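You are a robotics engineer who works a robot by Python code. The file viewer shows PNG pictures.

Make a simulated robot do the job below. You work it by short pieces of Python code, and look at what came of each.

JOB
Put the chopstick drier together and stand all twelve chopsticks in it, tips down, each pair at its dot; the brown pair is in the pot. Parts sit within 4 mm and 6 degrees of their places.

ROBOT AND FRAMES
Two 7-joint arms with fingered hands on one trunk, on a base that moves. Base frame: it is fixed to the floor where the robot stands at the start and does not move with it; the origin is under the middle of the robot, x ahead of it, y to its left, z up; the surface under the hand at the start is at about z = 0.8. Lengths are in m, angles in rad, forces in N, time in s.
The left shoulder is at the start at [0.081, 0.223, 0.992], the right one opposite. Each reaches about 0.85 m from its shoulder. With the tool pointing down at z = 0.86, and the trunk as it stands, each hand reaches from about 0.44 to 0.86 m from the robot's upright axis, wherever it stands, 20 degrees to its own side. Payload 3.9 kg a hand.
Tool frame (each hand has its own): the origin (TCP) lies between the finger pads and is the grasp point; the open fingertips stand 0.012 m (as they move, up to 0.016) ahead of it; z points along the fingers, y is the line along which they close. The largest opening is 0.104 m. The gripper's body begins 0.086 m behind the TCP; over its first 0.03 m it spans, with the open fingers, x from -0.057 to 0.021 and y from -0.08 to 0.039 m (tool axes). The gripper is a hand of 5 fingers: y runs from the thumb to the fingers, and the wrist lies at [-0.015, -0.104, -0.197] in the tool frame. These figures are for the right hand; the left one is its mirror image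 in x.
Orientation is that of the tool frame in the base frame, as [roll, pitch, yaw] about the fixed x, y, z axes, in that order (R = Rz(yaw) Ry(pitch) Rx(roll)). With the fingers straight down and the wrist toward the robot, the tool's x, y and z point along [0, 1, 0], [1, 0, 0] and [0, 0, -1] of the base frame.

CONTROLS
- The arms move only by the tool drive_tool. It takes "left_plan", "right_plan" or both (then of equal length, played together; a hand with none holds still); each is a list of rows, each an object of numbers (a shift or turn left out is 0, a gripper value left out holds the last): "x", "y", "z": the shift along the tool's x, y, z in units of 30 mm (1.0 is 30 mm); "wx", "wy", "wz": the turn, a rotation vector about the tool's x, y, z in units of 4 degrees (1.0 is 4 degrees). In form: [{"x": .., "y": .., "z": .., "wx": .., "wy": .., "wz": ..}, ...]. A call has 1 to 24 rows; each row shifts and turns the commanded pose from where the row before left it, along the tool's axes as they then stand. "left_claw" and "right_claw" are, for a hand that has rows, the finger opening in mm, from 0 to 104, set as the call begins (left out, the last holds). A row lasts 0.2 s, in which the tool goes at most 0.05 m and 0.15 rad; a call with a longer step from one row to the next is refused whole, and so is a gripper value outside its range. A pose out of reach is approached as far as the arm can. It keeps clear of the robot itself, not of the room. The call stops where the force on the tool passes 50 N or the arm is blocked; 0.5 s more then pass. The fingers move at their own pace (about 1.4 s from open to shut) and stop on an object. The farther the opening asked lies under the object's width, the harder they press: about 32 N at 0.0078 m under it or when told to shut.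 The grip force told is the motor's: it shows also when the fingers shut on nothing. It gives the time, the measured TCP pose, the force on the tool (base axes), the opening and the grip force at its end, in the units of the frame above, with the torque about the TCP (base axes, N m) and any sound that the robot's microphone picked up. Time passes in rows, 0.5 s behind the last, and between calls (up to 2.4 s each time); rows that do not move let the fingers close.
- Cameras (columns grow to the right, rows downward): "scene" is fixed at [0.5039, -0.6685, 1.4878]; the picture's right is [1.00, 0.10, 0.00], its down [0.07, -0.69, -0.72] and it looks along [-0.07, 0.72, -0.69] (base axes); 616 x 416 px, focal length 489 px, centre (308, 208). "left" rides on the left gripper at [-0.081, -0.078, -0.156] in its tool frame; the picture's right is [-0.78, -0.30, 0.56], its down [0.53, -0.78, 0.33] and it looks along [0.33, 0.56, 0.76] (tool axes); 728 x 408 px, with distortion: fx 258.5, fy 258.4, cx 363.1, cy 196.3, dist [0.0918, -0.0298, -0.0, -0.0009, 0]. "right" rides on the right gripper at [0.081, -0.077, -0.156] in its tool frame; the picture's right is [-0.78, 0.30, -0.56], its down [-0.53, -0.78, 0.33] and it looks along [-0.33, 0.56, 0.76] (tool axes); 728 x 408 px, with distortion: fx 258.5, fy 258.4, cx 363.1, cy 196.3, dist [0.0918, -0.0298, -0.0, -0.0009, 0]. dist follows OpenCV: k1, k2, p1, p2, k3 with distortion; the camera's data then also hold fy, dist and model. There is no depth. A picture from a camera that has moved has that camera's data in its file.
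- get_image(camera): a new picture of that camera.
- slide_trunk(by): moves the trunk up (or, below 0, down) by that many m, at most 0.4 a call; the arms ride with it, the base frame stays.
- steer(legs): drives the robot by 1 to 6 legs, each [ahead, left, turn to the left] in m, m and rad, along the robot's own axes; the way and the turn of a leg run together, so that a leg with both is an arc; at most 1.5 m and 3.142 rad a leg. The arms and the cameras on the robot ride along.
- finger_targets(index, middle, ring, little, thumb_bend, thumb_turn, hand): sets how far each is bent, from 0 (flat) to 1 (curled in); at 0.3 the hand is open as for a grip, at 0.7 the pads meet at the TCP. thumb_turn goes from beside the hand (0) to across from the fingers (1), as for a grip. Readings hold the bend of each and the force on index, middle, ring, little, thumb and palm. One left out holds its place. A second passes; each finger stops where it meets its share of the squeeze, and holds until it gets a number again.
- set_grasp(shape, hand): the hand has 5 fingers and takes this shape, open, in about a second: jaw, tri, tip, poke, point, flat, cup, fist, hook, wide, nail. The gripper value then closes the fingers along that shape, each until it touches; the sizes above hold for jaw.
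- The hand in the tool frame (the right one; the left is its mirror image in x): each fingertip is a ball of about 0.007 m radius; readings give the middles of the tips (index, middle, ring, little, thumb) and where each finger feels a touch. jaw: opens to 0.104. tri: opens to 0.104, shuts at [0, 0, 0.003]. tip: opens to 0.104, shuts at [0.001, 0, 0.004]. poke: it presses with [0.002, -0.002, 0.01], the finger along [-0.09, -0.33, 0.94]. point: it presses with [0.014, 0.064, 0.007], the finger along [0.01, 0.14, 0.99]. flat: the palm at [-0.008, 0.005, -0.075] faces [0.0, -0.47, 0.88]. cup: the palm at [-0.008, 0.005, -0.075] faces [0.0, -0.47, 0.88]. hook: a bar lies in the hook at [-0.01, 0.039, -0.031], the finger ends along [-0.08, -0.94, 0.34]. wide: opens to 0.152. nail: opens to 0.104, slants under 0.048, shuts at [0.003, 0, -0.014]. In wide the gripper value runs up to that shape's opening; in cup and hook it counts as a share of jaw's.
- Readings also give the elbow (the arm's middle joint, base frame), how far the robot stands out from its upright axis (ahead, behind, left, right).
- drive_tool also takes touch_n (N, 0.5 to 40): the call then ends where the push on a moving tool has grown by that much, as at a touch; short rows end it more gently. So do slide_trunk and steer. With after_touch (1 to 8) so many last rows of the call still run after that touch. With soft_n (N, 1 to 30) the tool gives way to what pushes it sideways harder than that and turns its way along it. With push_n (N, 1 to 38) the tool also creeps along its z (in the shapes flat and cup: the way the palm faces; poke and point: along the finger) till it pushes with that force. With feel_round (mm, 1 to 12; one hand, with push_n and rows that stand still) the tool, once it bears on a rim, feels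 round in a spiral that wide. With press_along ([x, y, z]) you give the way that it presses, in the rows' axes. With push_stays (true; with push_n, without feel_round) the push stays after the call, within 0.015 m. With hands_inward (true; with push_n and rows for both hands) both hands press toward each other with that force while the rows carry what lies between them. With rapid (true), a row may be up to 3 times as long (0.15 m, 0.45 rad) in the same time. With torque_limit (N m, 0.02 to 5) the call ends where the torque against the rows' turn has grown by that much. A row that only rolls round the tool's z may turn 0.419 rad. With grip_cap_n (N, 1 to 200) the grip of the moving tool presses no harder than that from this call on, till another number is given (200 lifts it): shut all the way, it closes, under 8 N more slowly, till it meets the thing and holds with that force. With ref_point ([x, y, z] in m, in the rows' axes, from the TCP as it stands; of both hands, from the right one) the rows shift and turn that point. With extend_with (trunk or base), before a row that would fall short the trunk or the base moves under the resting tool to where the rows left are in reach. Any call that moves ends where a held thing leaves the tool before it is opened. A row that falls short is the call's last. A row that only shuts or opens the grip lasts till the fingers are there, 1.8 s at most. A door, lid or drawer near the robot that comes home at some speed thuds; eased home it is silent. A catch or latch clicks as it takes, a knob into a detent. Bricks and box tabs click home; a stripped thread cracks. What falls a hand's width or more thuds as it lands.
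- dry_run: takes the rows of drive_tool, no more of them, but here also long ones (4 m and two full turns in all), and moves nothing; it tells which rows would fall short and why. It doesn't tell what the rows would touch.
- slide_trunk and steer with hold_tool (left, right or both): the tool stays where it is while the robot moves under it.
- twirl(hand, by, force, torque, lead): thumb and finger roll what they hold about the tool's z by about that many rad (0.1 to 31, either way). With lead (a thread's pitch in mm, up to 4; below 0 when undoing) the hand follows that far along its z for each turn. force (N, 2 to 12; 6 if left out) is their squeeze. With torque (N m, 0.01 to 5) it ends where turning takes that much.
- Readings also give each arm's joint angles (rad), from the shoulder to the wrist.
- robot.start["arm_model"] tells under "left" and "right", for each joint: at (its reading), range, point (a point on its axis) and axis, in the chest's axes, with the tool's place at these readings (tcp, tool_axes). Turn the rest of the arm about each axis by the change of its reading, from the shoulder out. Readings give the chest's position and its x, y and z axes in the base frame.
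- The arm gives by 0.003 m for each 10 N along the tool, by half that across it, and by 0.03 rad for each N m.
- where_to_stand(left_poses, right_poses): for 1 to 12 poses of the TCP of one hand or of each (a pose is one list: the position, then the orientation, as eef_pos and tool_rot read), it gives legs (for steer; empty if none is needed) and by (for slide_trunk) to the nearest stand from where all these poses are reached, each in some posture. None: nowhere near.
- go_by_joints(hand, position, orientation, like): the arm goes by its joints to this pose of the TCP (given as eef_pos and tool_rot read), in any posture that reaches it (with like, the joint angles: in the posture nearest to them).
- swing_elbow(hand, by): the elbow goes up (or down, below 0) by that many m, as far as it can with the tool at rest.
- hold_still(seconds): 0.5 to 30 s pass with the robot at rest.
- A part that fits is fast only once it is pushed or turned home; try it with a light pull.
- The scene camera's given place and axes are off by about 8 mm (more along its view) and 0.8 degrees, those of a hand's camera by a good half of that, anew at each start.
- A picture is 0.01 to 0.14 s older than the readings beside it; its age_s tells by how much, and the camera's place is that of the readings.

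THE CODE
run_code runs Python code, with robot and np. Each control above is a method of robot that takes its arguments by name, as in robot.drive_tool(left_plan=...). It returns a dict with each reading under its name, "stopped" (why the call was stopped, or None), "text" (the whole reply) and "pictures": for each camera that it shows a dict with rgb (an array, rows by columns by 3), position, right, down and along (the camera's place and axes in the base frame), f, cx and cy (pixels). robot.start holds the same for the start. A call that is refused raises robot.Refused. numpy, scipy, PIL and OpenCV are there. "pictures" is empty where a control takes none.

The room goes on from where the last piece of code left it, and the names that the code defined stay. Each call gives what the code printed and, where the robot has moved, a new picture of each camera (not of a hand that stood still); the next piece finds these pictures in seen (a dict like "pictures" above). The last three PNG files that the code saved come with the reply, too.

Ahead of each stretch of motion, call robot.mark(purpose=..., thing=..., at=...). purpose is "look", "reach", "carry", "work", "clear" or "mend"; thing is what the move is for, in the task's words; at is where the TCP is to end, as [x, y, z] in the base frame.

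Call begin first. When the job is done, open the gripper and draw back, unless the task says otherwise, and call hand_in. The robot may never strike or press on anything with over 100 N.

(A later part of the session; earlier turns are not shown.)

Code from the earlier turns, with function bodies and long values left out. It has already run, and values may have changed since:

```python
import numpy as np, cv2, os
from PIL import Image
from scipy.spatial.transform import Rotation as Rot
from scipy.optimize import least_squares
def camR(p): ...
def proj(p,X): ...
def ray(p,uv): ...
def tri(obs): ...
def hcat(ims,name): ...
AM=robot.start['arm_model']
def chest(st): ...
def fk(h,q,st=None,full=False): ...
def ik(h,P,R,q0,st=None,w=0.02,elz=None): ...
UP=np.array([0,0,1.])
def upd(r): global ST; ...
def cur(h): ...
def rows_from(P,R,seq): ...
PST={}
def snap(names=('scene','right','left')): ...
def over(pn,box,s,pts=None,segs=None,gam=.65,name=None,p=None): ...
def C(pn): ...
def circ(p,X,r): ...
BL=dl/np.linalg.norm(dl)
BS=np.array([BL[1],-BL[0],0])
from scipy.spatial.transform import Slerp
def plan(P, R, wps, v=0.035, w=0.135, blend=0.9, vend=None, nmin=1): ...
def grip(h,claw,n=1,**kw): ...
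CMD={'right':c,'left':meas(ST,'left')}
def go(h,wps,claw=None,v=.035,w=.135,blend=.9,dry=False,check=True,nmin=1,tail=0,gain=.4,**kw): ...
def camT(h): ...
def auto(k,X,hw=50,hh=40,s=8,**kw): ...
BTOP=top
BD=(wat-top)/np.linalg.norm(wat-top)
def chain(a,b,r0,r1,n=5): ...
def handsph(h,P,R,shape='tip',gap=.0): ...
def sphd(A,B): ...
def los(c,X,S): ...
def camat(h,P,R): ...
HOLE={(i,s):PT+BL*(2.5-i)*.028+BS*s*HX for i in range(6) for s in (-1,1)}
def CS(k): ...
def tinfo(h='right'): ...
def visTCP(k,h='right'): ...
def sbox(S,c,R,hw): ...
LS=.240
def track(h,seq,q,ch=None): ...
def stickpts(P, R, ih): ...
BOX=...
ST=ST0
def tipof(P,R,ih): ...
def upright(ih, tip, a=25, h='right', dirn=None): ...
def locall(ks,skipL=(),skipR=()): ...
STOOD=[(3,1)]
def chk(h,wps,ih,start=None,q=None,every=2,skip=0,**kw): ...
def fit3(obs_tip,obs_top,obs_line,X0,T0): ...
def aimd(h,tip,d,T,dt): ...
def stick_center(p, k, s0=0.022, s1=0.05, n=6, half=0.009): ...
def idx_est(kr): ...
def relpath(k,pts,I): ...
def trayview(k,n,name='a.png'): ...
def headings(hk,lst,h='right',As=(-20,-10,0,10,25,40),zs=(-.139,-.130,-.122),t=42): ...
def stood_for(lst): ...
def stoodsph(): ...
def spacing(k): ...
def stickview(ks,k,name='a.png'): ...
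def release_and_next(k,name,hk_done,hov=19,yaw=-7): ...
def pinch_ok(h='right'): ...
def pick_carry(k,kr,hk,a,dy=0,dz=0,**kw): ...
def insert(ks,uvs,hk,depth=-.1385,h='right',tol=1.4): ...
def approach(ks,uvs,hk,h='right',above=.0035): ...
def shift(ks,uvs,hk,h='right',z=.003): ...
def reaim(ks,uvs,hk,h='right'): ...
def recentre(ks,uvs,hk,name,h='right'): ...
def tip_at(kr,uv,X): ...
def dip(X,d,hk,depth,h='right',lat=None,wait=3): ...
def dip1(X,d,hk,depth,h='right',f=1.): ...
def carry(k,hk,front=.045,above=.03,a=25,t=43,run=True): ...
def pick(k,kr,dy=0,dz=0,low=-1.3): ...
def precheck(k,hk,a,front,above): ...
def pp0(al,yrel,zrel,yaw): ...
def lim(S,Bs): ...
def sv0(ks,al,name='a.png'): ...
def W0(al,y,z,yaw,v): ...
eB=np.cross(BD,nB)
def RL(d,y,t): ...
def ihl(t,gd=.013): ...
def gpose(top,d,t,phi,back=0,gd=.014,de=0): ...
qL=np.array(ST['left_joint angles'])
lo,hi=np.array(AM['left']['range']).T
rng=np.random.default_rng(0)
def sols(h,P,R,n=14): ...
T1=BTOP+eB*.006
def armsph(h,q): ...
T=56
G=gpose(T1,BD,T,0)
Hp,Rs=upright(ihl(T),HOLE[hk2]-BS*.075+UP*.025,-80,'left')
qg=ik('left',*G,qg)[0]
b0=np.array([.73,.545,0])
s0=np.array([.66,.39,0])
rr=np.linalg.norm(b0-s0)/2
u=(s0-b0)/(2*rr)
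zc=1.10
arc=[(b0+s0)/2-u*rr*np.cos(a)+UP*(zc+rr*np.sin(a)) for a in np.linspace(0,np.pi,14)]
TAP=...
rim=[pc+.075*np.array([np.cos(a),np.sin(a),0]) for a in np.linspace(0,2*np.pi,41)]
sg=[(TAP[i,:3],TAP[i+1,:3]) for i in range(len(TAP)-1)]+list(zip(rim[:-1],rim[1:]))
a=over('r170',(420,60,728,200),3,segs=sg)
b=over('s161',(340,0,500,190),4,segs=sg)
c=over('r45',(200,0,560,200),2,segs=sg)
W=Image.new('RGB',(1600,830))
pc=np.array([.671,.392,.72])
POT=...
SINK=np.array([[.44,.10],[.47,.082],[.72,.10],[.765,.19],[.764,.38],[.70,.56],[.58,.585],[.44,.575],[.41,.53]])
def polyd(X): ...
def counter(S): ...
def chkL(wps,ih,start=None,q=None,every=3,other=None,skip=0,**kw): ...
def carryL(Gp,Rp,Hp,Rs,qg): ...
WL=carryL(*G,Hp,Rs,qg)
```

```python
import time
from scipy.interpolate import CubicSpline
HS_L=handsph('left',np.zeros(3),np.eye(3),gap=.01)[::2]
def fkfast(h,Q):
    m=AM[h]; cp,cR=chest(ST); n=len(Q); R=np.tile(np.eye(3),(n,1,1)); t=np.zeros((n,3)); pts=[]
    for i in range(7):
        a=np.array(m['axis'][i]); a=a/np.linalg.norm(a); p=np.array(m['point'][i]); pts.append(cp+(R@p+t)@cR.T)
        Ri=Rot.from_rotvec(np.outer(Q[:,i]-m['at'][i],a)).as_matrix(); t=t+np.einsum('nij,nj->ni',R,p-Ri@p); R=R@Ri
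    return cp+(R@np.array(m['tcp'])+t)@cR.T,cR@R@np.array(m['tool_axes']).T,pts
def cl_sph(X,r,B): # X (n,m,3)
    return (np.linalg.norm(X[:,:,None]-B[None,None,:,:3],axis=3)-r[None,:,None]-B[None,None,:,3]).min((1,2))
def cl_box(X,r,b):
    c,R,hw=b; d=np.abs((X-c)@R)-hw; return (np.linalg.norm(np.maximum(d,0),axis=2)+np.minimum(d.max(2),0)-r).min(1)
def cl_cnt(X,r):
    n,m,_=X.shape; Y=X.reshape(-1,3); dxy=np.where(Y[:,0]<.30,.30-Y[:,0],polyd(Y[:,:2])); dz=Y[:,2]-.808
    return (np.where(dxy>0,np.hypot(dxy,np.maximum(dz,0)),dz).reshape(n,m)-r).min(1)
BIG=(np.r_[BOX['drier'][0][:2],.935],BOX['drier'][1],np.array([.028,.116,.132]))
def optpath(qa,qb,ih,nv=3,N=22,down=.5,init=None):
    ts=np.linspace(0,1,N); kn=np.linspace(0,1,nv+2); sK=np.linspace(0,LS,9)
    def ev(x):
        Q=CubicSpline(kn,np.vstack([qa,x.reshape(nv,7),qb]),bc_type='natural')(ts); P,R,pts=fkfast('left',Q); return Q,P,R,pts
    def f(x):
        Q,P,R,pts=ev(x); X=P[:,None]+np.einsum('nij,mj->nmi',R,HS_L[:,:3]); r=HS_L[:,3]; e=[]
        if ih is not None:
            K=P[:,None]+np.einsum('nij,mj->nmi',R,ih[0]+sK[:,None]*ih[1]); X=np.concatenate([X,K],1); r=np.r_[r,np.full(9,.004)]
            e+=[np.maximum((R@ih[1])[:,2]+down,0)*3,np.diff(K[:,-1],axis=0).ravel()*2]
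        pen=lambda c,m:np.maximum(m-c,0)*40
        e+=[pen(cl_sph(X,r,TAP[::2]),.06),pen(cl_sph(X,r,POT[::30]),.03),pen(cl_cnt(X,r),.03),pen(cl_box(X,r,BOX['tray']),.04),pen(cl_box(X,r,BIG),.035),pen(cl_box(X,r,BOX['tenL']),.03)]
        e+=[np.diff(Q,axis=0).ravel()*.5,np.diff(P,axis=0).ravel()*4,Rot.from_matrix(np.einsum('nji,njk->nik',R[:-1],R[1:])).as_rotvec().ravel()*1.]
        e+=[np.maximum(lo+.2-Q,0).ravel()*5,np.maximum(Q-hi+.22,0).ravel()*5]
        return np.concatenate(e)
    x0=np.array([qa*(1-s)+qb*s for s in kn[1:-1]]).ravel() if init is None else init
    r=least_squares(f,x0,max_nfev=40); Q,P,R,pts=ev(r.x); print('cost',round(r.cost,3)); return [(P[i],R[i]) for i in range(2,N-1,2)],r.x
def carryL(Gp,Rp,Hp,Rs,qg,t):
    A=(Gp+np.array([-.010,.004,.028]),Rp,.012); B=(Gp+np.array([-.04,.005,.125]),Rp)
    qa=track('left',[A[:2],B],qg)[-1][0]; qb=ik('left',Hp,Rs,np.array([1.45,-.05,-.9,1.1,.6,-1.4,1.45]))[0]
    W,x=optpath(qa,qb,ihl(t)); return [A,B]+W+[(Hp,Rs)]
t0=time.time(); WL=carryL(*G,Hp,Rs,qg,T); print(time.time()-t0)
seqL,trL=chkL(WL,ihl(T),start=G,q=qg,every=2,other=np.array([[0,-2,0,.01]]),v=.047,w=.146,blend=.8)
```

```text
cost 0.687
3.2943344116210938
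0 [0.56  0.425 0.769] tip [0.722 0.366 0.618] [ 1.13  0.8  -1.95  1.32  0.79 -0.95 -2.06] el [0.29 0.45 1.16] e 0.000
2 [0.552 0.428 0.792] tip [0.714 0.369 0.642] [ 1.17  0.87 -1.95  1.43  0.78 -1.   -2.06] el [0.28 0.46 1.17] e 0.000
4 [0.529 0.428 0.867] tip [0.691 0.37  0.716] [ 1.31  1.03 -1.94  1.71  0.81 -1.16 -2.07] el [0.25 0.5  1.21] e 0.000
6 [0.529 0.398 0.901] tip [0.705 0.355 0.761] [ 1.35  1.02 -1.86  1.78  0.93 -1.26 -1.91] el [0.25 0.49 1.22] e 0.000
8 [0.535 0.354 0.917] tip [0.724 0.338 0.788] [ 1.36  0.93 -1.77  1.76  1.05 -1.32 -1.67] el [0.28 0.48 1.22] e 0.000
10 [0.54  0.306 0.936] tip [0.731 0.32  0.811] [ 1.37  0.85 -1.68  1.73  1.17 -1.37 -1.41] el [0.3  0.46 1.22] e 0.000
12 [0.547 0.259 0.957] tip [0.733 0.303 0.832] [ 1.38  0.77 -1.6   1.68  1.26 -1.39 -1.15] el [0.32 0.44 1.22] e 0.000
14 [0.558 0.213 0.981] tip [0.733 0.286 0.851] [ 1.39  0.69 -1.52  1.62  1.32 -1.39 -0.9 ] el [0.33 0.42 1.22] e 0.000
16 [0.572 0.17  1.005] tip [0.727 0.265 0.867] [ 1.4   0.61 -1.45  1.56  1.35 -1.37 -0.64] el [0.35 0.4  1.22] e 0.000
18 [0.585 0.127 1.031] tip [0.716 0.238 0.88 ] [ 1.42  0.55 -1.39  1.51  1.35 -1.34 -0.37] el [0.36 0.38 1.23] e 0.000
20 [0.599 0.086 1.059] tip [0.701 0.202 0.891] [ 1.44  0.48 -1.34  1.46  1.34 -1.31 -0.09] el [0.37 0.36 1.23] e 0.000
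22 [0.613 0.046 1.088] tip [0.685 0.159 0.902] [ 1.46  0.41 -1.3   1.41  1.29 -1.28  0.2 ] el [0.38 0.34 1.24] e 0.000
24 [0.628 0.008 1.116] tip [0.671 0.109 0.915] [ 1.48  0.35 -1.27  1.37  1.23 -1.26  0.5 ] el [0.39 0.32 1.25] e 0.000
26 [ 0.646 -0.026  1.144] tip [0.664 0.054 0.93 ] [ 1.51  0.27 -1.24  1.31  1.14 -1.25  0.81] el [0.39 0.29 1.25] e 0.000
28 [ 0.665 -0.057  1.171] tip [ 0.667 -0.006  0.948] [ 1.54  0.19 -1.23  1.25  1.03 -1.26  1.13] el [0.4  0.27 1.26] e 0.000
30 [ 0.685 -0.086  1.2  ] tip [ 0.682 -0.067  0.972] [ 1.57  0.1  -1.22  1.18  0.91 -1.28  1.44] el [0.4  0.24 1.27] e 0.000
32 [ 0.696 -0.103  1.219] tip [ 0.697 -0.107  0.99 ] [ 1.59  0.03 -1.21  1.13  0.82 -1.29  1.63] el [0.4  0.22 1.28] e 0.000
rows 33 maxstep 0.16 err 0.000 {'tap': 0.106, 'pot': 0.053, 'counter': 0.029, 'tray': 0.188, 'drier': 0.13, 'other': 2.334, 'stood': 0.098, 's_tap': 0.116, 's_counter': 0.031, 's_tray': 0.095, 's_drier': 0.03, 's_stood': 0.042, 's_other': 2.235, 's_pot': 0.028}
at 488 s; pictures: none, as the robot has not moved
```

```python
S=np.r_[handsph('left',*G,gap=.015),armsph('left',qg)]; dd=[counter(S[i:i+1]) for i in range(len(S))]; print('nearest to counter',int(np.argmin(dd)),S[np.argmin(dd)].round(3),min(dd))
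ins=[upright(ihl(T),HOLE[h_]+UP*z,a_,'left') for h_,a_ in(((2,1),-80),((2,-1),-52)) for z in (.02,-.05,-.122)]
qs=[ik('left',*p_,trL[-1][0])[0] for p_ in ins]
SWEEP=np.vstack([np.r_[handsph('left',Pi,Ri)[::2],stickpts(Pi,Ri,ihl(T)),armsph('left',qi)] for (Pi,Ri),qi in list(zip(seqL,[x[0] for x in trL]))[14::2]+list(zip(ins,qs))])
sc=C('s161')['position']; qR=np.array(ST['right_joint angles']); HB=(HOLE[(2,1)]+HOLE[(2,-1)])/2; SS=stoodsph()
loR,hiR=np.array(AM['right']['range']).T
Q=qR+rng.normal(size=(60000,7))*np.array([.4,.3,.3,.45,.6,.5,.6]); Q=Q[((Q>loR+.15)&(Q<hiR-.15)).all(1)]
P_,R_,pts=fkfast('right',Q); cT=camT('right'); cp=P_+R_@cT['position']; v=cp-HB; dist=np.linalg.norm(v,axis=1); az=np.degrees(np.arctan2(-v@BL,-v@BS)); el=np.degrees(np.arcsin(v[:,2]/dist))
ok=np.where((dist<.33)&(az>-5)&(az<22)&(el>8)&(el<36))[0]; print(len(ok)); res=[]
for i in ok:
    cam=camat('right',P_[i],R_[i]); c=(HB-cam['position'])@camR(cam)
    if c[2]<.05: continue
    uv=proj(cam,[HOLE[(2,1)]+UP*.06,HOLE[(2,-1)]-UP*.12,HOLE[(2,1)],HOLE[(2,-1)]-BS*.05+UP*.025])
    if not((uv[:,0]>25)&(uv[:,0]<700)&(uv[:,1]>10)&(uv[:,1]<398)).all(): continue
    if not((uv[:,0]<325)|(uv[:,1]<130)).all(): continue
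    S=np.r_[handsph('right',P_[i],R_[i],gap=.015),armsph('right',Q[i])]
    c1=sphd(S,SWEEP); c2=min(sbox(S,*BOX[b]) for b in BOX); c3=min(los(sc,X,S).min() for X in (HOLE[(2,1)],HOLE[(2,-1)]-BS*.05+UP*.025,HOLE[(2,-1)]-UP*.12)); c4=los(sc,BTOP,S).min(); c5=min(sphd(S,SS),sbox(S,*BIG))
    if c1>.03 and c2>.035 and c3>.015 and c5>.035: res.append((np.linalg.norm(Q[i]-qR),i,c1,c2,c3,c4))
res.sort()
for r_ in res[:14]:
    i=r_[1]; print(np.round(r_,3),P_[i].round(3),'d %.2f az %.0f el %.0f'%(dist[i],az[i],el[i]),Q[i].round(2),proj(camat('right',P_[i],R_[i]),HB)[0].round())
```

```text
nearest to counter 1 [0.488 0.378 0.824 0.038] 0.032014570447774886
991
[   0.589 6472.       0.098    0.057    0.048    0.053] [ 0.642 -0.191  0.906] d 0.24 az 16 el 28 [ 0.92  0.82 -1.35  1.62  0.31 -0.76  2.24] [162. 139.]
[    0.673 16538.        0.076     0.068     0.02      0.015] [ 0.64  -0.184  0.951] d 0.28 az 8 el 30 [ 0.95  0.88 -1.28  1.67  0.43 -0.57  1.54] [284. 129.]
[    0.746 42735.        0.117     0.081     0.027     0.053] [ 0.646 -0.251  0.942] d 0.29 az 21 el 27 [ 0.8   0.95 -1.11  1.63  0.41 -0.54  1.58] [176. 129.]
[   0.772 3917.       0.07     0.107    0.051    0.005] [ 0.615 -0.217  0.96 ] d 0.29 az 14 el 34 [ 0.91  0.91 -1.26  1.86  0.29 -1.04  2.29] [160. 191.]
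[    0.805 16746.        0.041     0.077     0.019    -0.022] [ 0.637 -0.158  0.967] d 0.28 az -2 el 34 [ 0.78  0.75 -0.99  1.74  0.38 -0.87  1.41] [301. 142.]
[    0.819 24578.        0.091     0.117     0.05      0.009] [ 0.594 -0.214  0.973] d 0.32 az 21 el 35 [ 0.78  0.99 -0.98  1.81  0.81 -0.8   1.63] [223. 131.]
[    0.836 42375.        0.088     0.08      0.027     0.025] [ 0.629 -0.202  0.96 ] d 0.30 az 8 el 28 [ 1.25  0.96 -1.69  1.73  0.24 -0.5   1.81] [281. 124.]
[   0.836 6337.       0.131    0.039    0.09     0.072] [ 0.583 -0.151  0.91 ] d 0.28 az 19 el 23 [ 0.88  0.92 -1.39  1.73  0.54 -0.47  2.4 ] [198.  96.]
[    0.846 17314.        0.091     0.081     0.048     0.029] [ 0.625 -0.162  0.925] d 0.27 az 4 el 25 [ 0.64  0.77 -1.03  1.73  0.08 -0.75  2.01] [255. 127.]
[   0.849 6263.       0.129    0.089    0.076    0.055] [ 0.581 -0.193  0.943] d 0.33 az 16 el 25 [ 0.9   1.05 -1.38  1.8   0.39 -0.39  2.06] [261. 113.]
[    0.869 19071.        0.06      0.065     0.033     0.044] [ 0.661 -0.18   0.915] d 0.22 az 10 el 35 [ 0.64  0.55 -0.84  1.59  0.13 -1.13  2.07] [155. 193.]
[    0.882 19544.        0.104     0.063     0.03      0.054] [ 0.666 -0.222  0.922] d 0.25 az 15 el 26 [ 0.6   0.72 -0.88  1.59  0.05 -0.74  1.88] [151. 166.]
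[    0.902 30082.        0.095     0.098     0.034     0.034] [ 0.62  -0.228  0.971] d 0.31 az 5 el 25 [ 1.26  0.99 -1.7   1.85  0.1  -0.77  1.78] [244. 107.]
[    0.918 11492.        0.122     0.052     0.105     0.056] [ 0.572 -0.167  0.917] d 0.30 az 15 el 24 [ 0.52  0.86 -0.9   1.84  0.48 -0.76  2.11] [188. 102.]
at 488 s; pictures: none, as the robot has not moved
```

```python
def go2(wL,wR,clawL=None,clawR=None,v=.047,w=.146,blend=.8,dry=False,gain=.4,delay=(0,0)):
    sq={}
    for h,wp,dl in (('left',wL,delay[0]),('right',wR,delay[1])):
        sq[h]=plan(*CMD[h],wp,v,w,blend); sq[h]=[CMD[h]]*dl+sq[h]
    n=max(len(s) for s in sq.values())
    for h in sq: sq[h]=sq[h]+[sq[h][-1]]*(n-len(sq[h]))
    k=int(np.ceil(n/24)); idx=list(range(k-1,n,k))[:23]; idx+= [n-1] if idx[-1]!=n-1 else []
    t=robot.dry_run(**{h+'_plan':rows_from(*CMD[h],[sq[h][i] for i in idx]) for h in sq})['text']
    if dry or 'short' in t.split('\n')[0]: print('DRY',n,t[:400]); return None
    rows={h:rows_from(*CMD[h],sq[h]) for h in sq}; per=int(np.ceil(n/k))
    for i in range(k):
        a={h+'_plan':rows[h][i*per:(i+1)*per] for h in sq}
        if i==0 and clawL is not None: a['left_claw']=clawL
        if i==0 and clawR is not None: a['right_claw']=clawR
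        r=upd(robot.drive_tool(**a))
        if r['stopped']: break
    for h in sq:
        P2,R2=cur(h); Pc,Rc=sq[h][-1]
        CMD[h]=(P2,R2) if r['stopped'] else (Pc+gain*(P2-Pc),Rot.from_rotvec(gain*Rot.from_matrix(R2@Rc.T).as_rotvec()).as_matrix()@Rc)
        print(h,'t %.1f'%r['time'],r['stopped'],P2,'err',((P2-Pc)*1e3).round(1),'F',r[h+'_force'],'open',r[h+'_opening'],'q',np.round(r[h+'_joint angles'],2))
    return r
qRo=np.array([.92,.82,-1.35,1.66,.31,-.76,2.15]); RO=fk('right',qRo); RO=(np.array([.628,-.172,.912]),RO[1])
cam=camat('right',*RO); v=cam['position']-HB; print(np.linalg.norm(v),np.degrees(np.arctan2(-v@BL,-v@BS)),np.degrees(np.arcsin(v[2]/np.linalg.norm(v))),proj(cam,[HOLE[(2,1)],HOLE[(2,1)]+UP*.1,HOLE[(2,-1)]-UP*.12]).round())
P,R=CMD['right']; dz=R[:,2]*[1,1,0]; dz/=np.linalg.norm(dz); sl=Slerp([0,1],Rot.from_matrix([R,RO[1]]))
wR=[(np.r_[(P-dz*.012)[:2],P[2]+.02],R,.022),(np.array([P[0]-.075,P[1]-.008,1.075]),sl(.3).as_matrix(),.035),(RO[0],RO[1],.035)]
chk('right',wR,None,v=.047,w=.146,blend=.8,every=3,skip=1)
S=np.r_[handsph('right',*RO,gap=.015),armsph('right',ik('right',*RO,qRo)[0])]; print(sphd(S,SWEEP),[round(float(los(sc,X,S).min()),3) for X in (HOLE[(2,1)],HOLE[(2,1)]-BS*.075+UP*.025,HOLE[(2,-1)]-BS*.05+UP*.025,HOLE[(2,-1)]-UP*.12,BTOP)])
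PG=gpose(T1,BD,T,0,back=.045); PG0=gpose(T1,BD,T,0,back=.09); qp=track('left',[PG,PG0],qg)[-1][0]
W,x=optpath(qL,qp,None,nv=2,N=12); wL=W+[PG0,(*PG,.025)]
chkL(wL,None,v=.047,w=.146,blend=.8)
go2(wL,wR,dry=True)
```

```text
0.2510188126996604 8.68174298209611 28.376442247596348 [[207. 100.]
 [ 80. -76.]
 [277. 204.]]
0 [ 0.751 -0.161  1.078] tip None [ 1.2   0.64 -1.2   1.42  0.58 -0.87  1.92] el [ 0.33 -0.4   1.18] e 0.000
3 [ 0.683 -0.166  1.071] tip None [ 1.15  0.79 -1.2   1.71  0.56 -0.98  2.  ] el [ 0.3  -0.44  1.17] e 0.000
6 [ 0.649 -0.169  0.982] tip None [ 0.99  0.82 -1.25  1.73  0.42 -0.88  2.07] el [ 0.27 -0.45  1.14] e 0.000
9 [ 0.628 -0.172  0.912] tip None [ 0.88  0.81 -1.28  1.68  0.31 -0.8   2.11] el [ 0.26 -0.45  1.12] e 0.000
rows 10 maxstep 0.12 err 0.000 {'hand-tray': 0.066, 'hand-hob': 0.108, 'hand-drier': 0.072, 'hand-tenL': 0.137, 'hand-tenR': 0.066, 'hand-other': 0.213, 'hand-stood': 0.015}
0.0837083759170583 [0.118, 0.088, 0.087, 0.048, 0.032]
cost 1.402
0 [0.75  0.106 1.008] tip None [ 1.11  0.38 -0.9   0.9   1.48 -0.75 -0.41] el [0.35 0.33 1.14] e 0.000
3 [0.708 0.143 0.981] tip None [ 1.11  0.48 -0.98  1.03  1.45 -0.91 -0.66] el [0.34 0.36 1.14] e 0.000
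6 [0.666 0.185 0.95 ] tip None [ 1.11  0.57 -1.08  1.16  1.41 -1.05 -0.91] el [0.33 0.39 1.15] e 0.000
9 [0.627 0.227 0.921] tip None [ 1.1   0.66 -1.19  1.3   1.33 -1.15 -1.15] el [0.32 0.41 1.15] e 0.000
12 [0.59  0.27  0.892] tip None [ 1.09  0.75 -1.31  1.45  1.21 -1.21 -1.38] el [0.3  0.43 1.15] e 0.000
15 [0.556 0.316 0.862] tip None [ 1.06  0.84 -1.45  1.58  1.03 -1.24 -1.6 ] el [0.28 0.45 1.16] e 0.000
18 [0.522 0.365 0.834] tip None [ 1.03  0.93 -1.61  1.68  0.82 -1.24 -1.81] el [0.25 0.47 1.16] e 0.000
21 [0.503 0.402 0.806] tip None [ 1.    0.97 -1.73  1.68  0.63 -1.19 -2.  ] el [0.24 0.48 1.16] e 0.000
23 [0.526 0.411 0.789] tip None [ 1.    0.92 -1.73  1.54  0.66 -1.12 -2.06] el [0.25 0.47 1.15] e 0.000
rows 24 maxstep 0.10 err 0.000 {'tap': 0.082, 'pot': 0.089, 'counter': -0.006, 'tray': 0.157, 'drier': 0.088, 'other': 0.227, 'stood': 0.116}
DRY 24 every row is in reach
left fingertips at the last pose, as now bent (base frame): [[0.491, 0.433, 0.749], [0.493, 0.418, 0.741], [0.49, 0.401, 0.737], [0.479, 0.381, 0.744], [0.563, 0.399, 0.835]]
right fingertips at the last pose, as now bent (base frame): [[0.636, -0.172, 0.911], [0.602, -0.209, 0.95], [0.591, -0.223, 0.945], [0.583, -0.232, 0.941], [0.622, -0.164, 0.912]]
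at 488 s; pictures: scene
```

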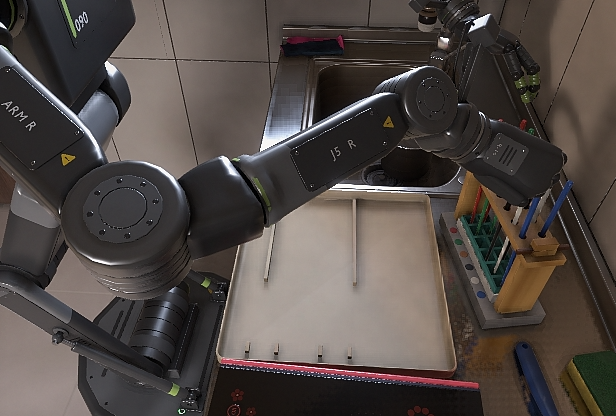

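```python
PHI=-8; G=gpose(T1,BD,T,PHI); qg=ik('left',*G,qg)[0]; eP=np.cross(G[1][:,1],BD); print(eP)
PG=(G[0]+eP*.032-BD*.008,G[1]); PG0=(PG[0]+eP*.035+UP*.035+np.array([.02,0,0]),G[1]); qp=track('left',[PG,PG0],qg)[-1][0]
W,x=optpath(qL,qp,None,nv=2,N=12); wL=W+[PG0,(*PG,.025)]
chkL(wL,None,v=.047,w=.146,blend=.8)
print(counter(handsph('left',*G,gap=.015)),proj(camat('left',*PG),[T1,T1-eB*.012,T1+BD*.1]).round(), 'scene LOS',los(sc,T1,np.r_[handsph('left',*PG,gap=.015),armsph('left',qg)]).min())
go2(wL,wR,dry=True)
```

```text
[-0.2738 -0.9561  0.1043]
cost 0.531
0 [0.75  0.105 1.008] tip None [ 1.11  0.38 -0.9   0.9   1.49 -0.75 -0.42] el [0.35 0.33 1.14] e 0.000
3 [0.714 0.141 0.979] tip None [ 1.11  0.46 -0.98  0.99  1.47 -0.91 -0.7 ] el [0.35 0.35 1.14] e 0.000
6 [0.678 0.18  0.946] tip None [ 1.12  0.52 -1.07  1.07  1.43 -1.05 -0.99] el [0.34 0.37 1.15] e 0.000
9 [0.646 0.219 0.914] tip None [ 1.11  0.59 -1.18  1.17  1.36 -1.15 -1.27] el [0.33 0.39 1.15] e 0.000
12 [0.618 0.26  0.882] tip None [ 1.1   0.65 -1.3   1.27  1.25 -1.21 -1.52] el [0.32 0.41 1.15] e 0.000
15 [0.593 0.304 0.851] tip None [ 1.09  0.71 -1.44  1.36  1.1  -1.23 -1.76] el [0.3  0.42 1.15] e 0.000
18 [0.569 0.347 0.822] tip None [ 1.07  0.78 -1.59  1.45  0.92 -1.22 -1.99] el [0.29 0.44 1.15] e 0.000
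21 [0.549 0.39  0.78 ] tip None [ 1.01  0.83 -1.67  1.41  0.82 -1.11 -2.11] el [0.27 0.45 1.14] e 0.000
22 [0.548 0.396 0.774] tip None [ 0.99  0.83 -1.67  1.39  0.82 -1.09 -2.11] el [0.27 0.45 1.14] e 0.000
rows 23 maxstep 0.10 err 0.000 {'tap': 0.08, 'pot': 0.062, 'counter': 0.025, 'tray': 0.151, 'drier': 0.088, 'other': 0.226, 'stood': 0.116}
0.04051666659061274 [[412. 232.]
 [428. 229.]
 [400. 275.]] scene LOS -0.007757918749990836
DRY 23 every row is in reach
left fingertips at the last pose, as now bent (base frame): [[0.509, 0.41, 0.733], [0.512, 0.395, 0.727], [0.511, 0.377, 0.724], [0.502, 0.357, 0.734], [0.586, 0.392, 0.819]]
right fingertips at the last pose, as now bent (base frame): [[0.636, -0.172, 0.911], [0.602, -0.209, 0.95], [0.591, -0.223, 0.945], [0.583, -0.232, 0.941], [0.622, -0.164, 0.912]]
at 488 s; pictures: scene
```

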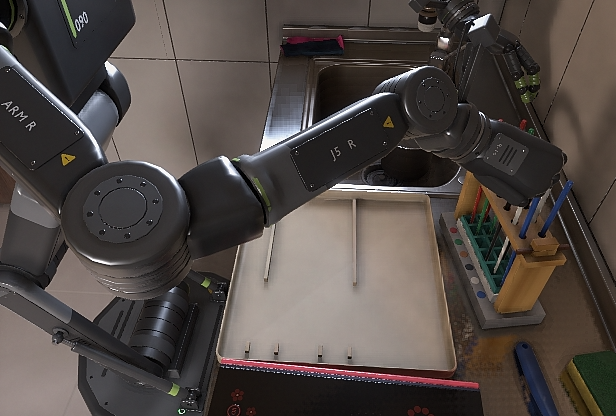

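```python
robot.mark(purpose='clear',thing='white chopstick',at=RO[0].tolist())
grip('right',15,n=1)
robot.mark(purpose='reach',thing='brown chopstick',at=G[0].tolist())
r=upd(robot.set_grasp(shape='tip',hand='left')); print(r['stopped'],r['left_opening'])
go2(wL,wR,clawL=17)
ks=snap(); tinfo('left')
Pv,Rv=visTCP(ks[2],'left'); print('vis',Pv,'read',cur('left')[0],'cmd',CMD['left'][0])
T2=T1-eB*.012
auto(ks[2],T1+BD*.02,60,55,9,pts=dict(a=T1,b=T2),segs=[(T1,T1+BD*.12),(T2,T2+BD*.12)])[0].save('a.png')
locall([ks[1]],skipR=STOOD); b=over(ks[1],(100,0,340,260),3,pts=HOLE); c=over(ks[0],(440,120,600,330),4,p=CS(ks[0])); hcat([c,b],'b.png')
```

```text
t 489.3 stopped: None open 0.013 grip 0.1 ff [0.1, 0.1, 0.0, 0.1, 0.0, 0.0] F [-0.2, 0.1, -0.5] 
  tips [[0.0007, 0.0151, 0.005], [-0.0093, -0.0034, -0.051], [0.0, -0.0154, 0.0028]] {}
None 0.0978
left t 496.1 None [0.5454 0.3978 0.7767] err [-2.2  1.9  3.1] F [-0.5, 0.0, -0.6] open 0.0187 q [ 1.    0.84 -1.67  1.41  0.82 -1.1  -2.11]
right t 496.1 None [ 0.6287 -0.1694  0.9135] err [0.7 2.6 1.5] F [-0.1, 0.3, 0.5] open 0.0129 q [ 0.88  0.81 -1.29  1.69  0.31 -0.8   2.12]
kept ['s164', 'r174', 'l114']
t 496.1 open 0.0187 ff [0.1, 0.1, 0.0, 0.0, 0.0, 0.0] F [-0.5, 0.0, -0.6] tips [[-2.2, 15.6, 4.2], [0.5, -16.9, 3.7]] dist 32.6 world [[0.5378, 0.4029, 0.7632], [0.5594, 0.3967, 0.7868]]
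vis [0.5444 0.3988 0.7759] read [0.5454 0.3978 0.7767] cmd [0.5467 0.3967 0.7749]
l114 (346, 191, 466, 301) 9
r174 8 pose fix [ 0.1 -0.2 -0.4  0.3  0.3 -0.7] res 3.3
at 496 s; pictures: scene, right, left, a.png, b.png
```

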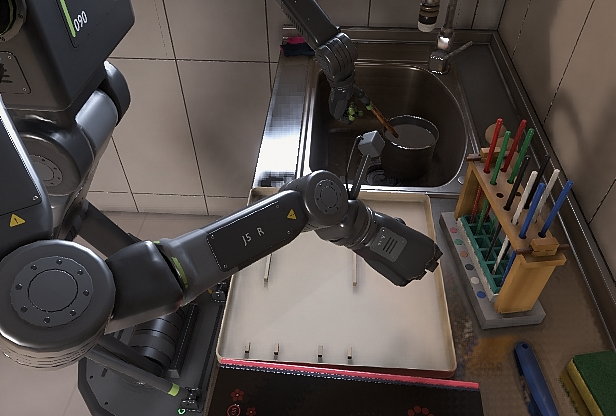

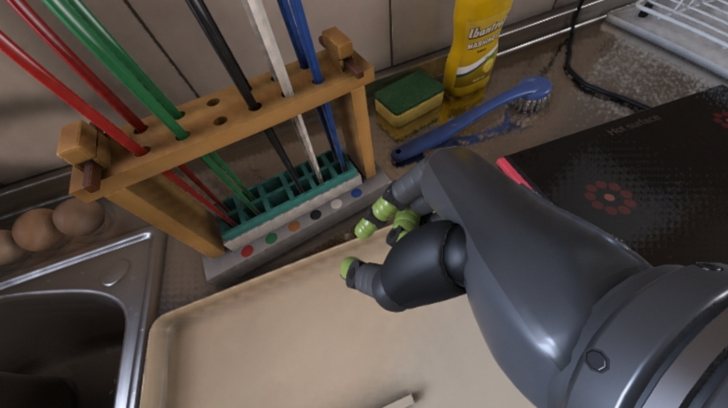

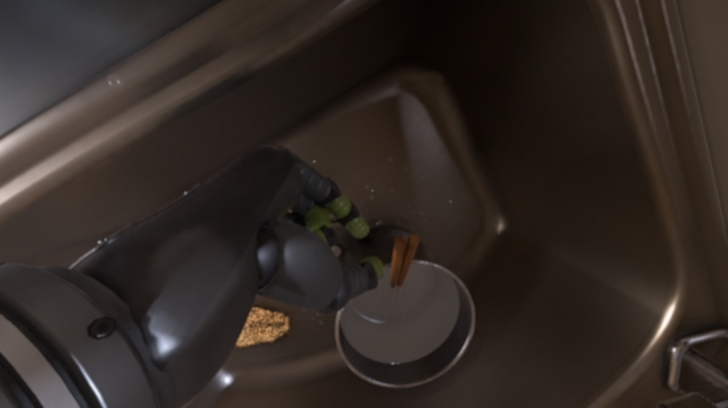

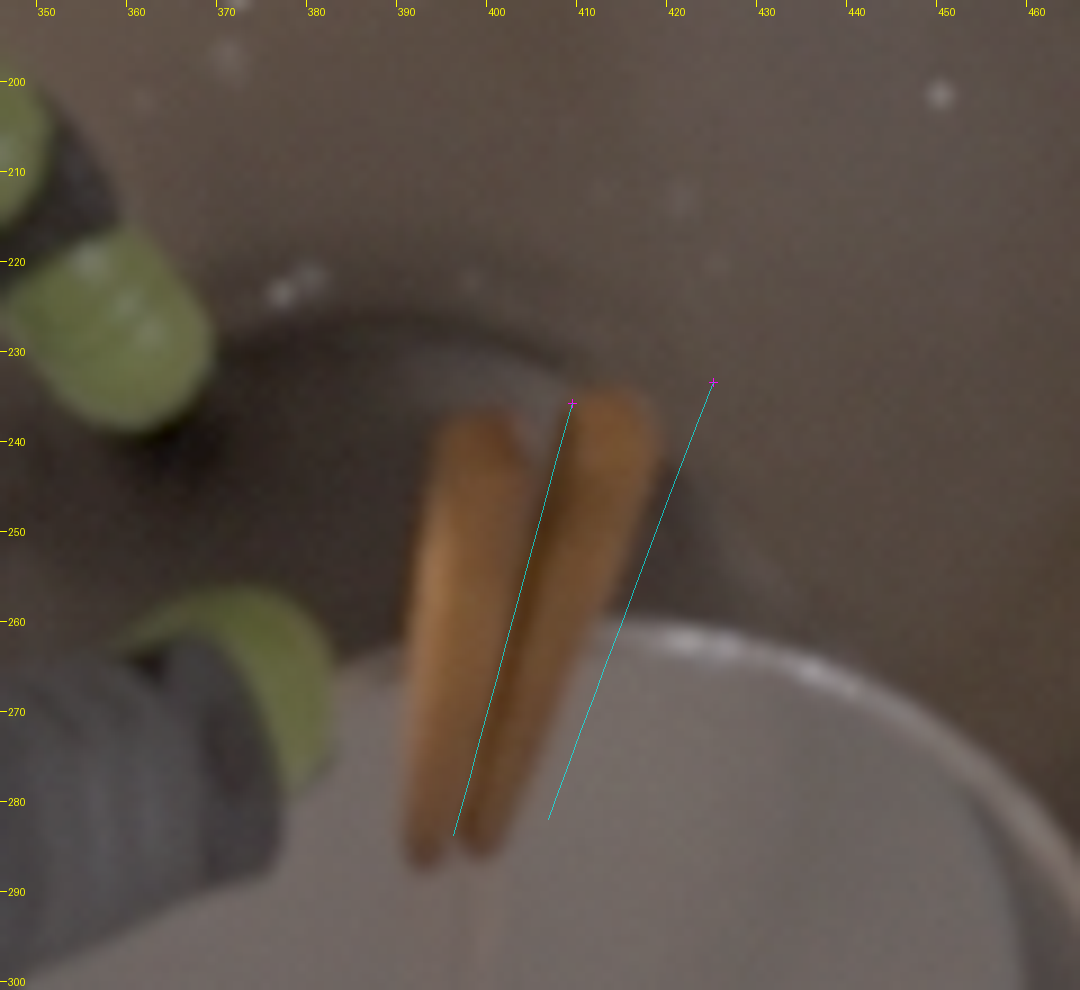

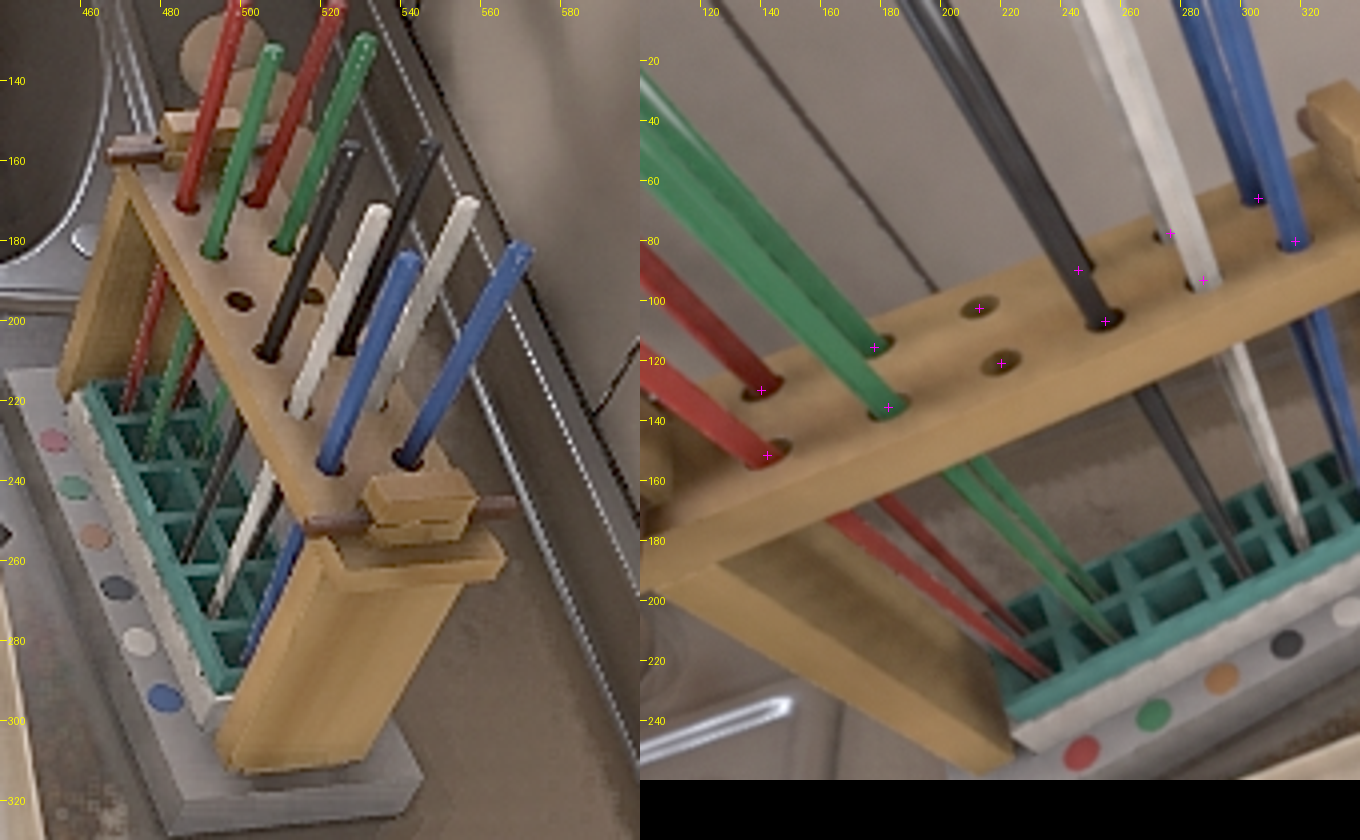

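```python
def tipsW(k,h='left'):
    Pv,Rv=visTCP(k,h); return Pv+np.array(PST[k][h+'_fingertips'])@Rv.T
TW=tipsW(ks[2])
obs={'a':[(ks[2],(399,241.5)),('s161',(368.5,105.2)),('r45',(336.0,17.2))],'b':[(ks[2],(414,239)),('s161',(370.7,102.3)),('r45',(340.0,18.8))],
     'wa':[(ks[2],(393.2,285)),('s161',(396.2,137.0))],'wb':[(ks[2],(399.3,284)),('s161',(397.6,135.3))]}
XB={}
for n,o in obs.items():
    XB[n],res=tri([(C(k),np.array(uv,float)) for k,uv in o[:2]]); print(n,XB[n],res.round(1))
    if len(o)>2: print('   with r45',*tri([(C(k),np.array(uv,float)) for k,uv in o]))
for n in 'ab':
    d=XB['w'+n]-XB[n]; print(n,np.linalg.norm(d),d/np.linalg.norm(d))
p=C(ks[0]); sg=sum([circ(p,TW[i],.007) for i in (0,1,2,3,4)],[])
a=over(ks[0],(335,80,405,145),14,segs=sg,pts=XB)
p=C(ks[2]); b=over(ks[2],(340,205,430,295),10,segs=circ(p,TW[0],.007)+circ(p,TW[4],.007),pts=XB); hcat([a,b],'a.png')
```

```text
a [0.5537 0.422  0.7762] [ 0.1  0.1 -0.6  0.3]
   with r45 [0.5547 0.4221 0.7748] [ 0.3092  0.342  -0.3095  0.7714 -0.2829 -0.6244]
b [0.5574 0.4326 0.7771] [ 0.3  0.3 -1.3  0.7]
   with r45 [0.5588 0.4328 0.7753] [ 0.6717  0.7524 -0.8394  1.2492 -0.9688 -1.1646]
wa [0.6338 0.3952 0.701 ] [ 0.1  0.1 -0.4  0.2]
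wb [0.6365 0.4016 0.701 ] [ 0.3  0.3 -0.8  0.5]
a 0.11308342129929362 [ 0.7081 -0.2369 -0.6652]
b 0.11403407936174258 [ 0.6936 -0.2719 -0.6671]
at 496 s; pictures: a.png
```

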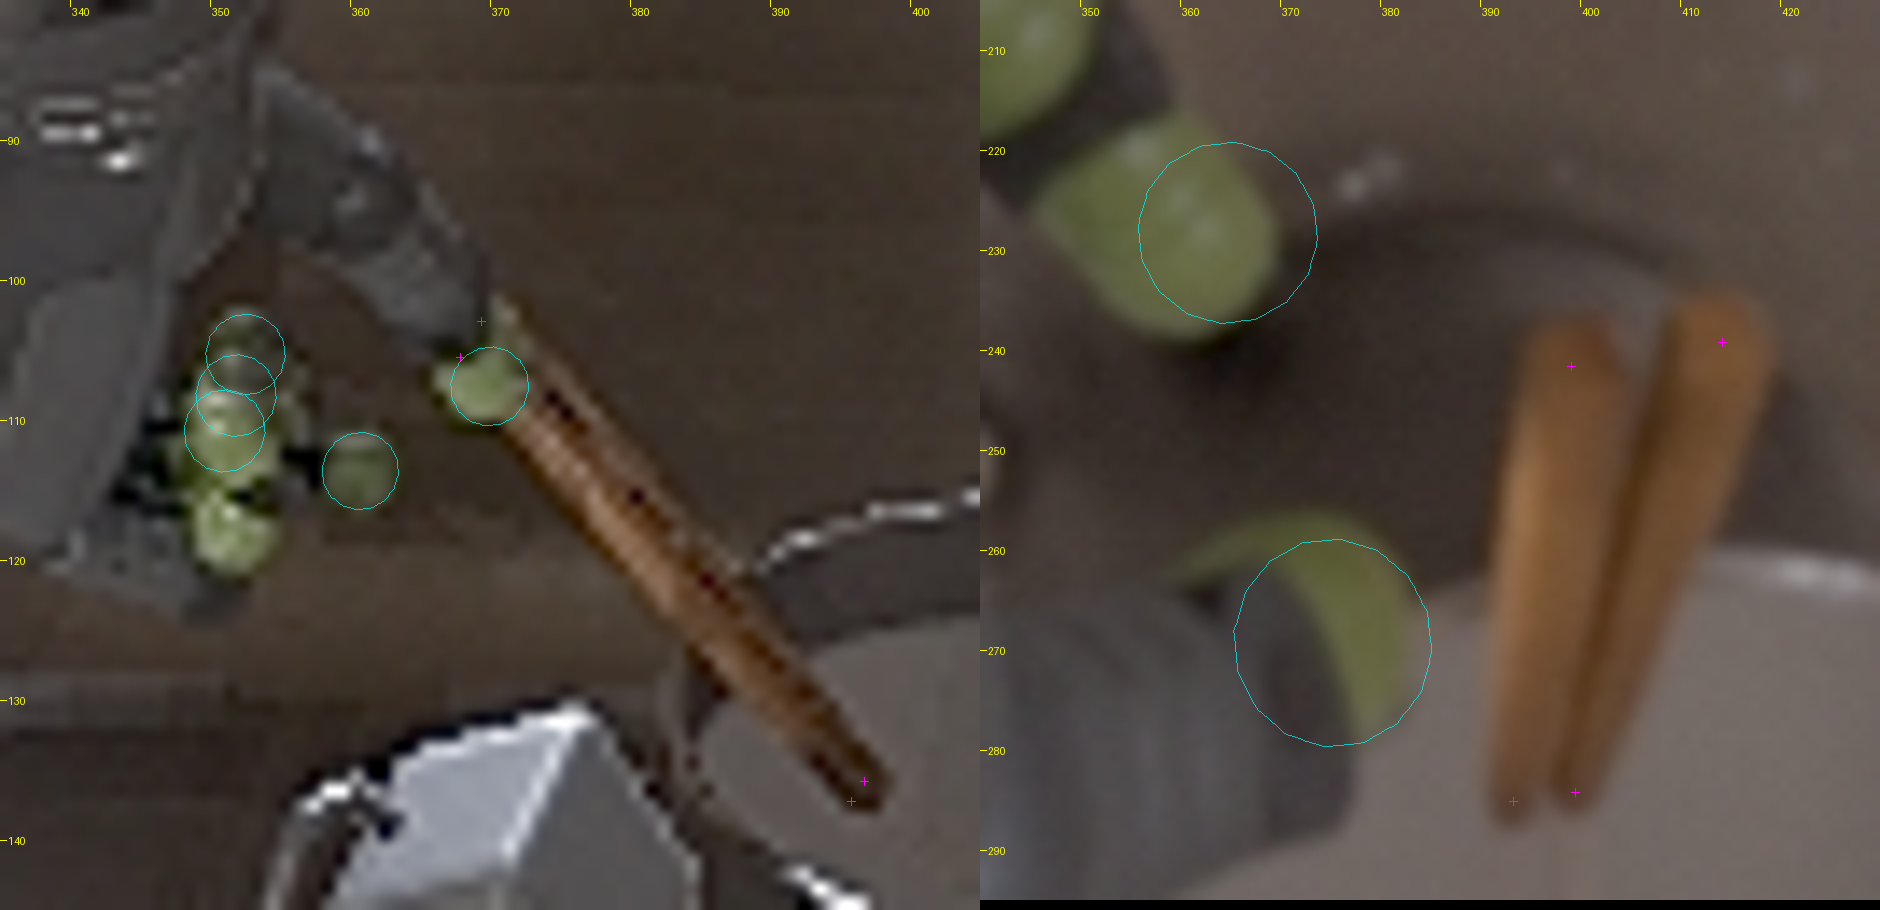

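```python
def ballT(uv,nom):
    c=camT('left'); v=ray(c,np.array(uv,float)); return c['position']+v*((np.array(nom)-c['position'])@v)
iT=ballT((360.5,229.8),(-.0009,.0145,.0037)); tT=ballT((372,266.5),(0,-.0155,.0028)); MT=(iT+tT)/2; print(iT*1e3,tT*1e3,MT*1e3)
dA=XB['wa']-XB['a']; dA/=np.linalg.norm(dA); topA=XB['a']+np.array([.0006,0,-.0006])
Rg=gpose(topA,dA,T,PHI)[1]; eP=np.cross(Rg[:,1],dA); Pg=topA+dA*.0135-eP*.0012-Rg@MT
Pv,Rv=visTCP(ks[2],'left'); P,R=CMD['left']; Dq=Rg@Rv.T
Gc=(P+(Pg-Pv),Dq@R); print('shift (d,y,e) mm',np.array([dA,Rg[:,1],eP])@(Pg-Pv)*1e3,'turn',np.degrees(Rot.from_matrix(Dq).as_rotvec()))
robot.mark(purpose='reach',thing='brown chopstick',at=Gc[0].tolist())
go('left',[(Gc[0]+eP*.012,Gc[1],.010),(Gc[0],Gc[1],.005)],blend=.4,gain=0)
ks=snap(['scene','left']); tinfo('left')
def potview(ks,top,d,extra=None):
    kl=ks[-1]; Pv,Rv=visTCP(kl,'left'); B=[Pv+Rv@iT,Pv+Rv@tT]; M=Pv+Rv@MT; e=np.cross(Rv[:,1],d); print('mid in (d,y,e) mm',(np.array([d,Rv[:,1],e])@(M-top)*1e3).round(1))
    sg=[(top,top+d*.11)]+(extra or []); p=C(ks[0]); a=over(ks[0],(345,80,410,145),14,segs=sg+circ(p,B[0],.007)+circ(p,B[1],.007),pts=dict(t=top))
    p=C(kl); b=over(kl,(335,205,415,295),10,segs=sg+circ(p,B[0],.007)+circ(p,B[1],.007),pts=dict(t=top,m=M),gam=.55); hcat([a,b],'a.png')
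potview(ks,topA,dA,[(XB['b'],XB['wb'])])
```

```text
[ 0.809  15.4014  2.3148] [  1.3131 -14.7611   1.8411] [1.061  0.3202 2.078 ]
shift (d,y,e) mm [ 12.9423  -4.8855 -25.6543] turn [0.0653 0.2586 2.5814]
t 497.7 rows 6 stopped:  | at [0.5642 0.42   0.7698] err mm [-0.7  1.9  2.6] deg [-0.09 -0.1   0.04] F [0.7, 0.4, 0.6] open 0.0187 ff [0.1, 0.1, 0.0, 0.0, 0.1, 0.0] q [ 1.    0.8  -1.65  1.26  0.87 -1.06 -2.17] elbow [0.2721, 0.4414, 1.1352]
kept ['s165', 'l115']
t 497.7 open 0.0187 ff [0.1, 0.1, 0.0, 0.0, 0.1, 0.0] F [0.7, 0.4, 0.6] tips [[-2.2, 15.6, 4.2], [0.5, -16.9, 3.7]] dist 32.6 world [[0.5563, 0.4247, 0.7563], [0.5782, 0.4195, 0.7799]]
mid in (d,y,e) mm [13.7 -0.5 -2.3]
at 498 s; pictures: scene, left, a.png
```

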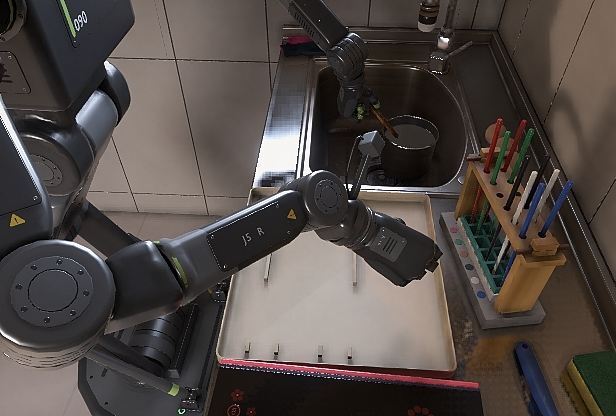

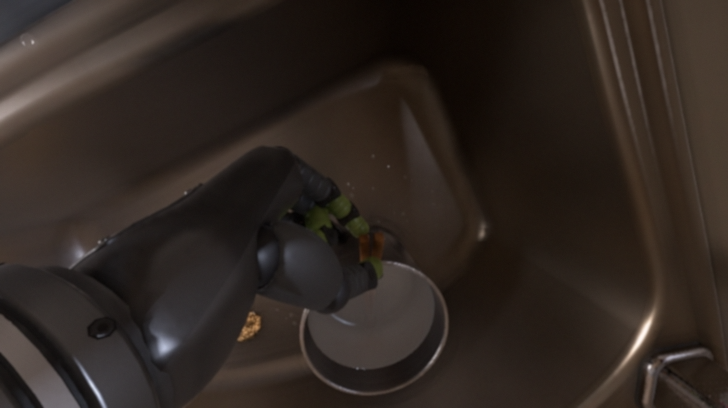

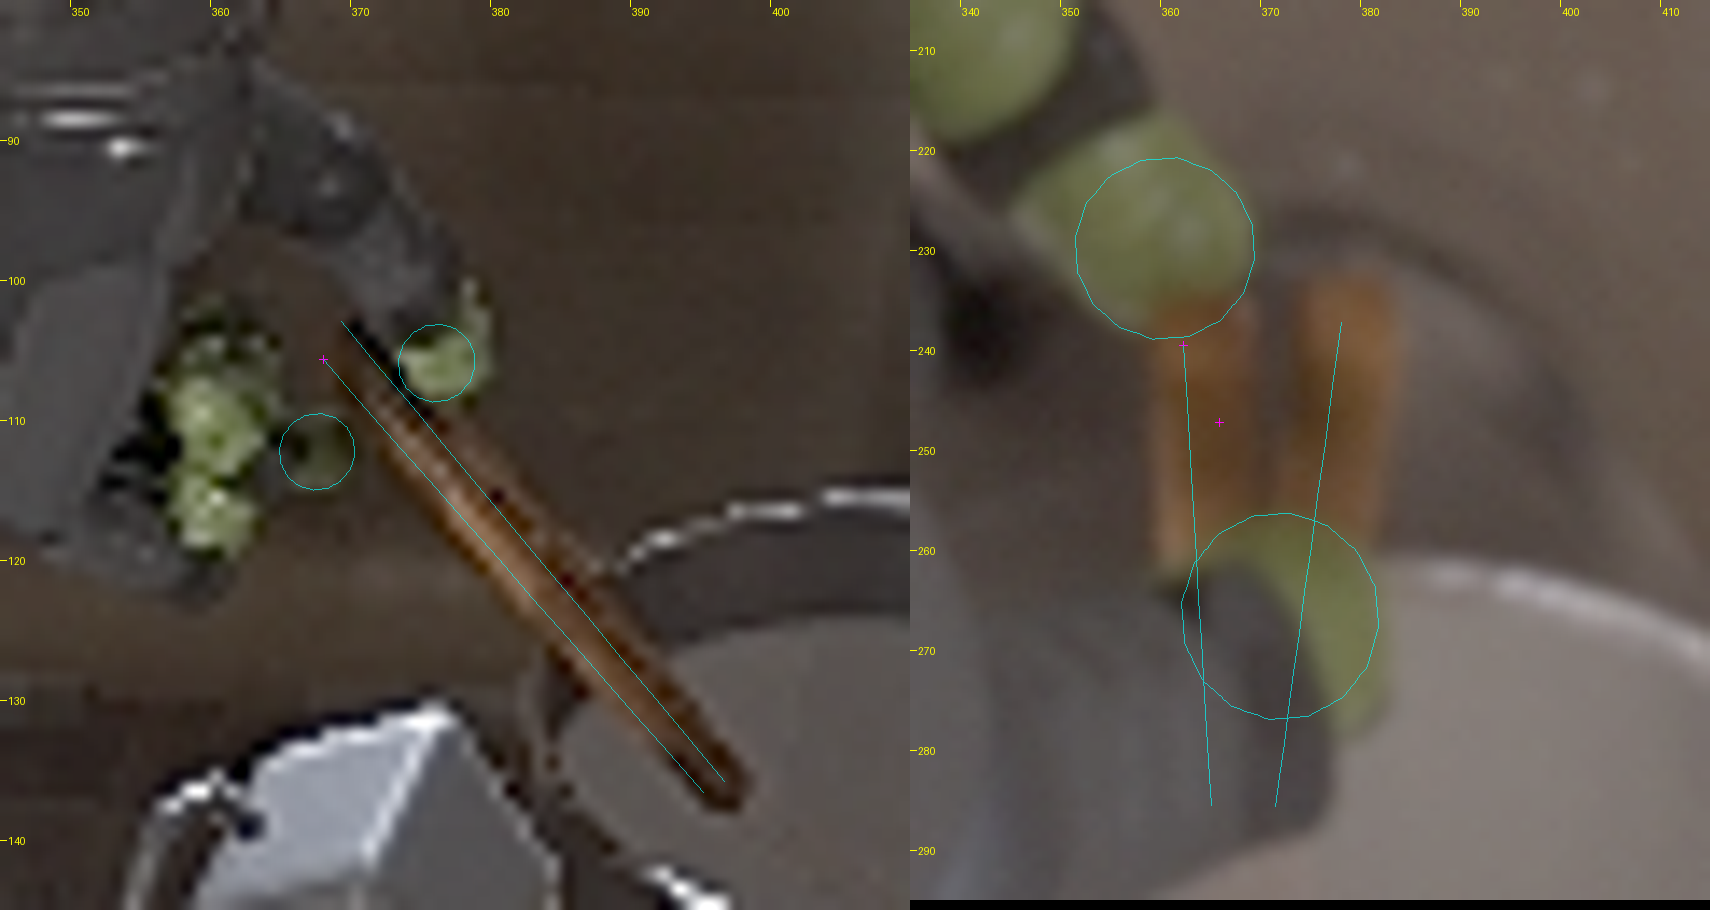

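```python
grip('left',0,n=2,grip_cap_n=10); tinfo('left')
ks=snap(['scene','left']); potview(ks,topA,dA,[(XB['b'],XB['wb'])]); print(pinch_ok('left'))
```

```text
t 499.5 stopped: None open 0.0044 grip 9.9 ff [8.9, 0.0, 0.0, 0.1, 8.9, 0.0] F [0.0, -0.6, -0.6] 
  tips [[-0.0019, 0.0077, 0.0039], [0.009, -0.0028, -0.054], [0.0, -0.0096, 0.002]] {'left_touch': [[-0.0015, 0.003, 0.0037], None, None, None, [-0.0007, -0.0045, 0.0027]]}
t 499.5 open 0.0044 ff [8.9, 0.0, 0.0, 0.1, 8.9, 0.0] F [0.0, -0.6, -0.6] tips [[-1.9, 7.7, 3.9], [0.0, -9.6, 2.0]] dist 17.5 world [[0.5614, 0.4236, 0.7625], [0.572, 0.4199, 0.7759]]
  touch 0 [-0.0015, 0.003, 0.0037] from ball (world mm) [ 3.1 -0.8  3.5]
  touch 4 [-0.0007, -0.0045, 0.0027] from ball (world mm) [-3.1  1.3 -4. ]
kept ['s166', 'l116']
mid in (d,y,e) mm [13.6 -0.7 -2.2]
True
at 499 s; pictures: scene, left, a.png
```

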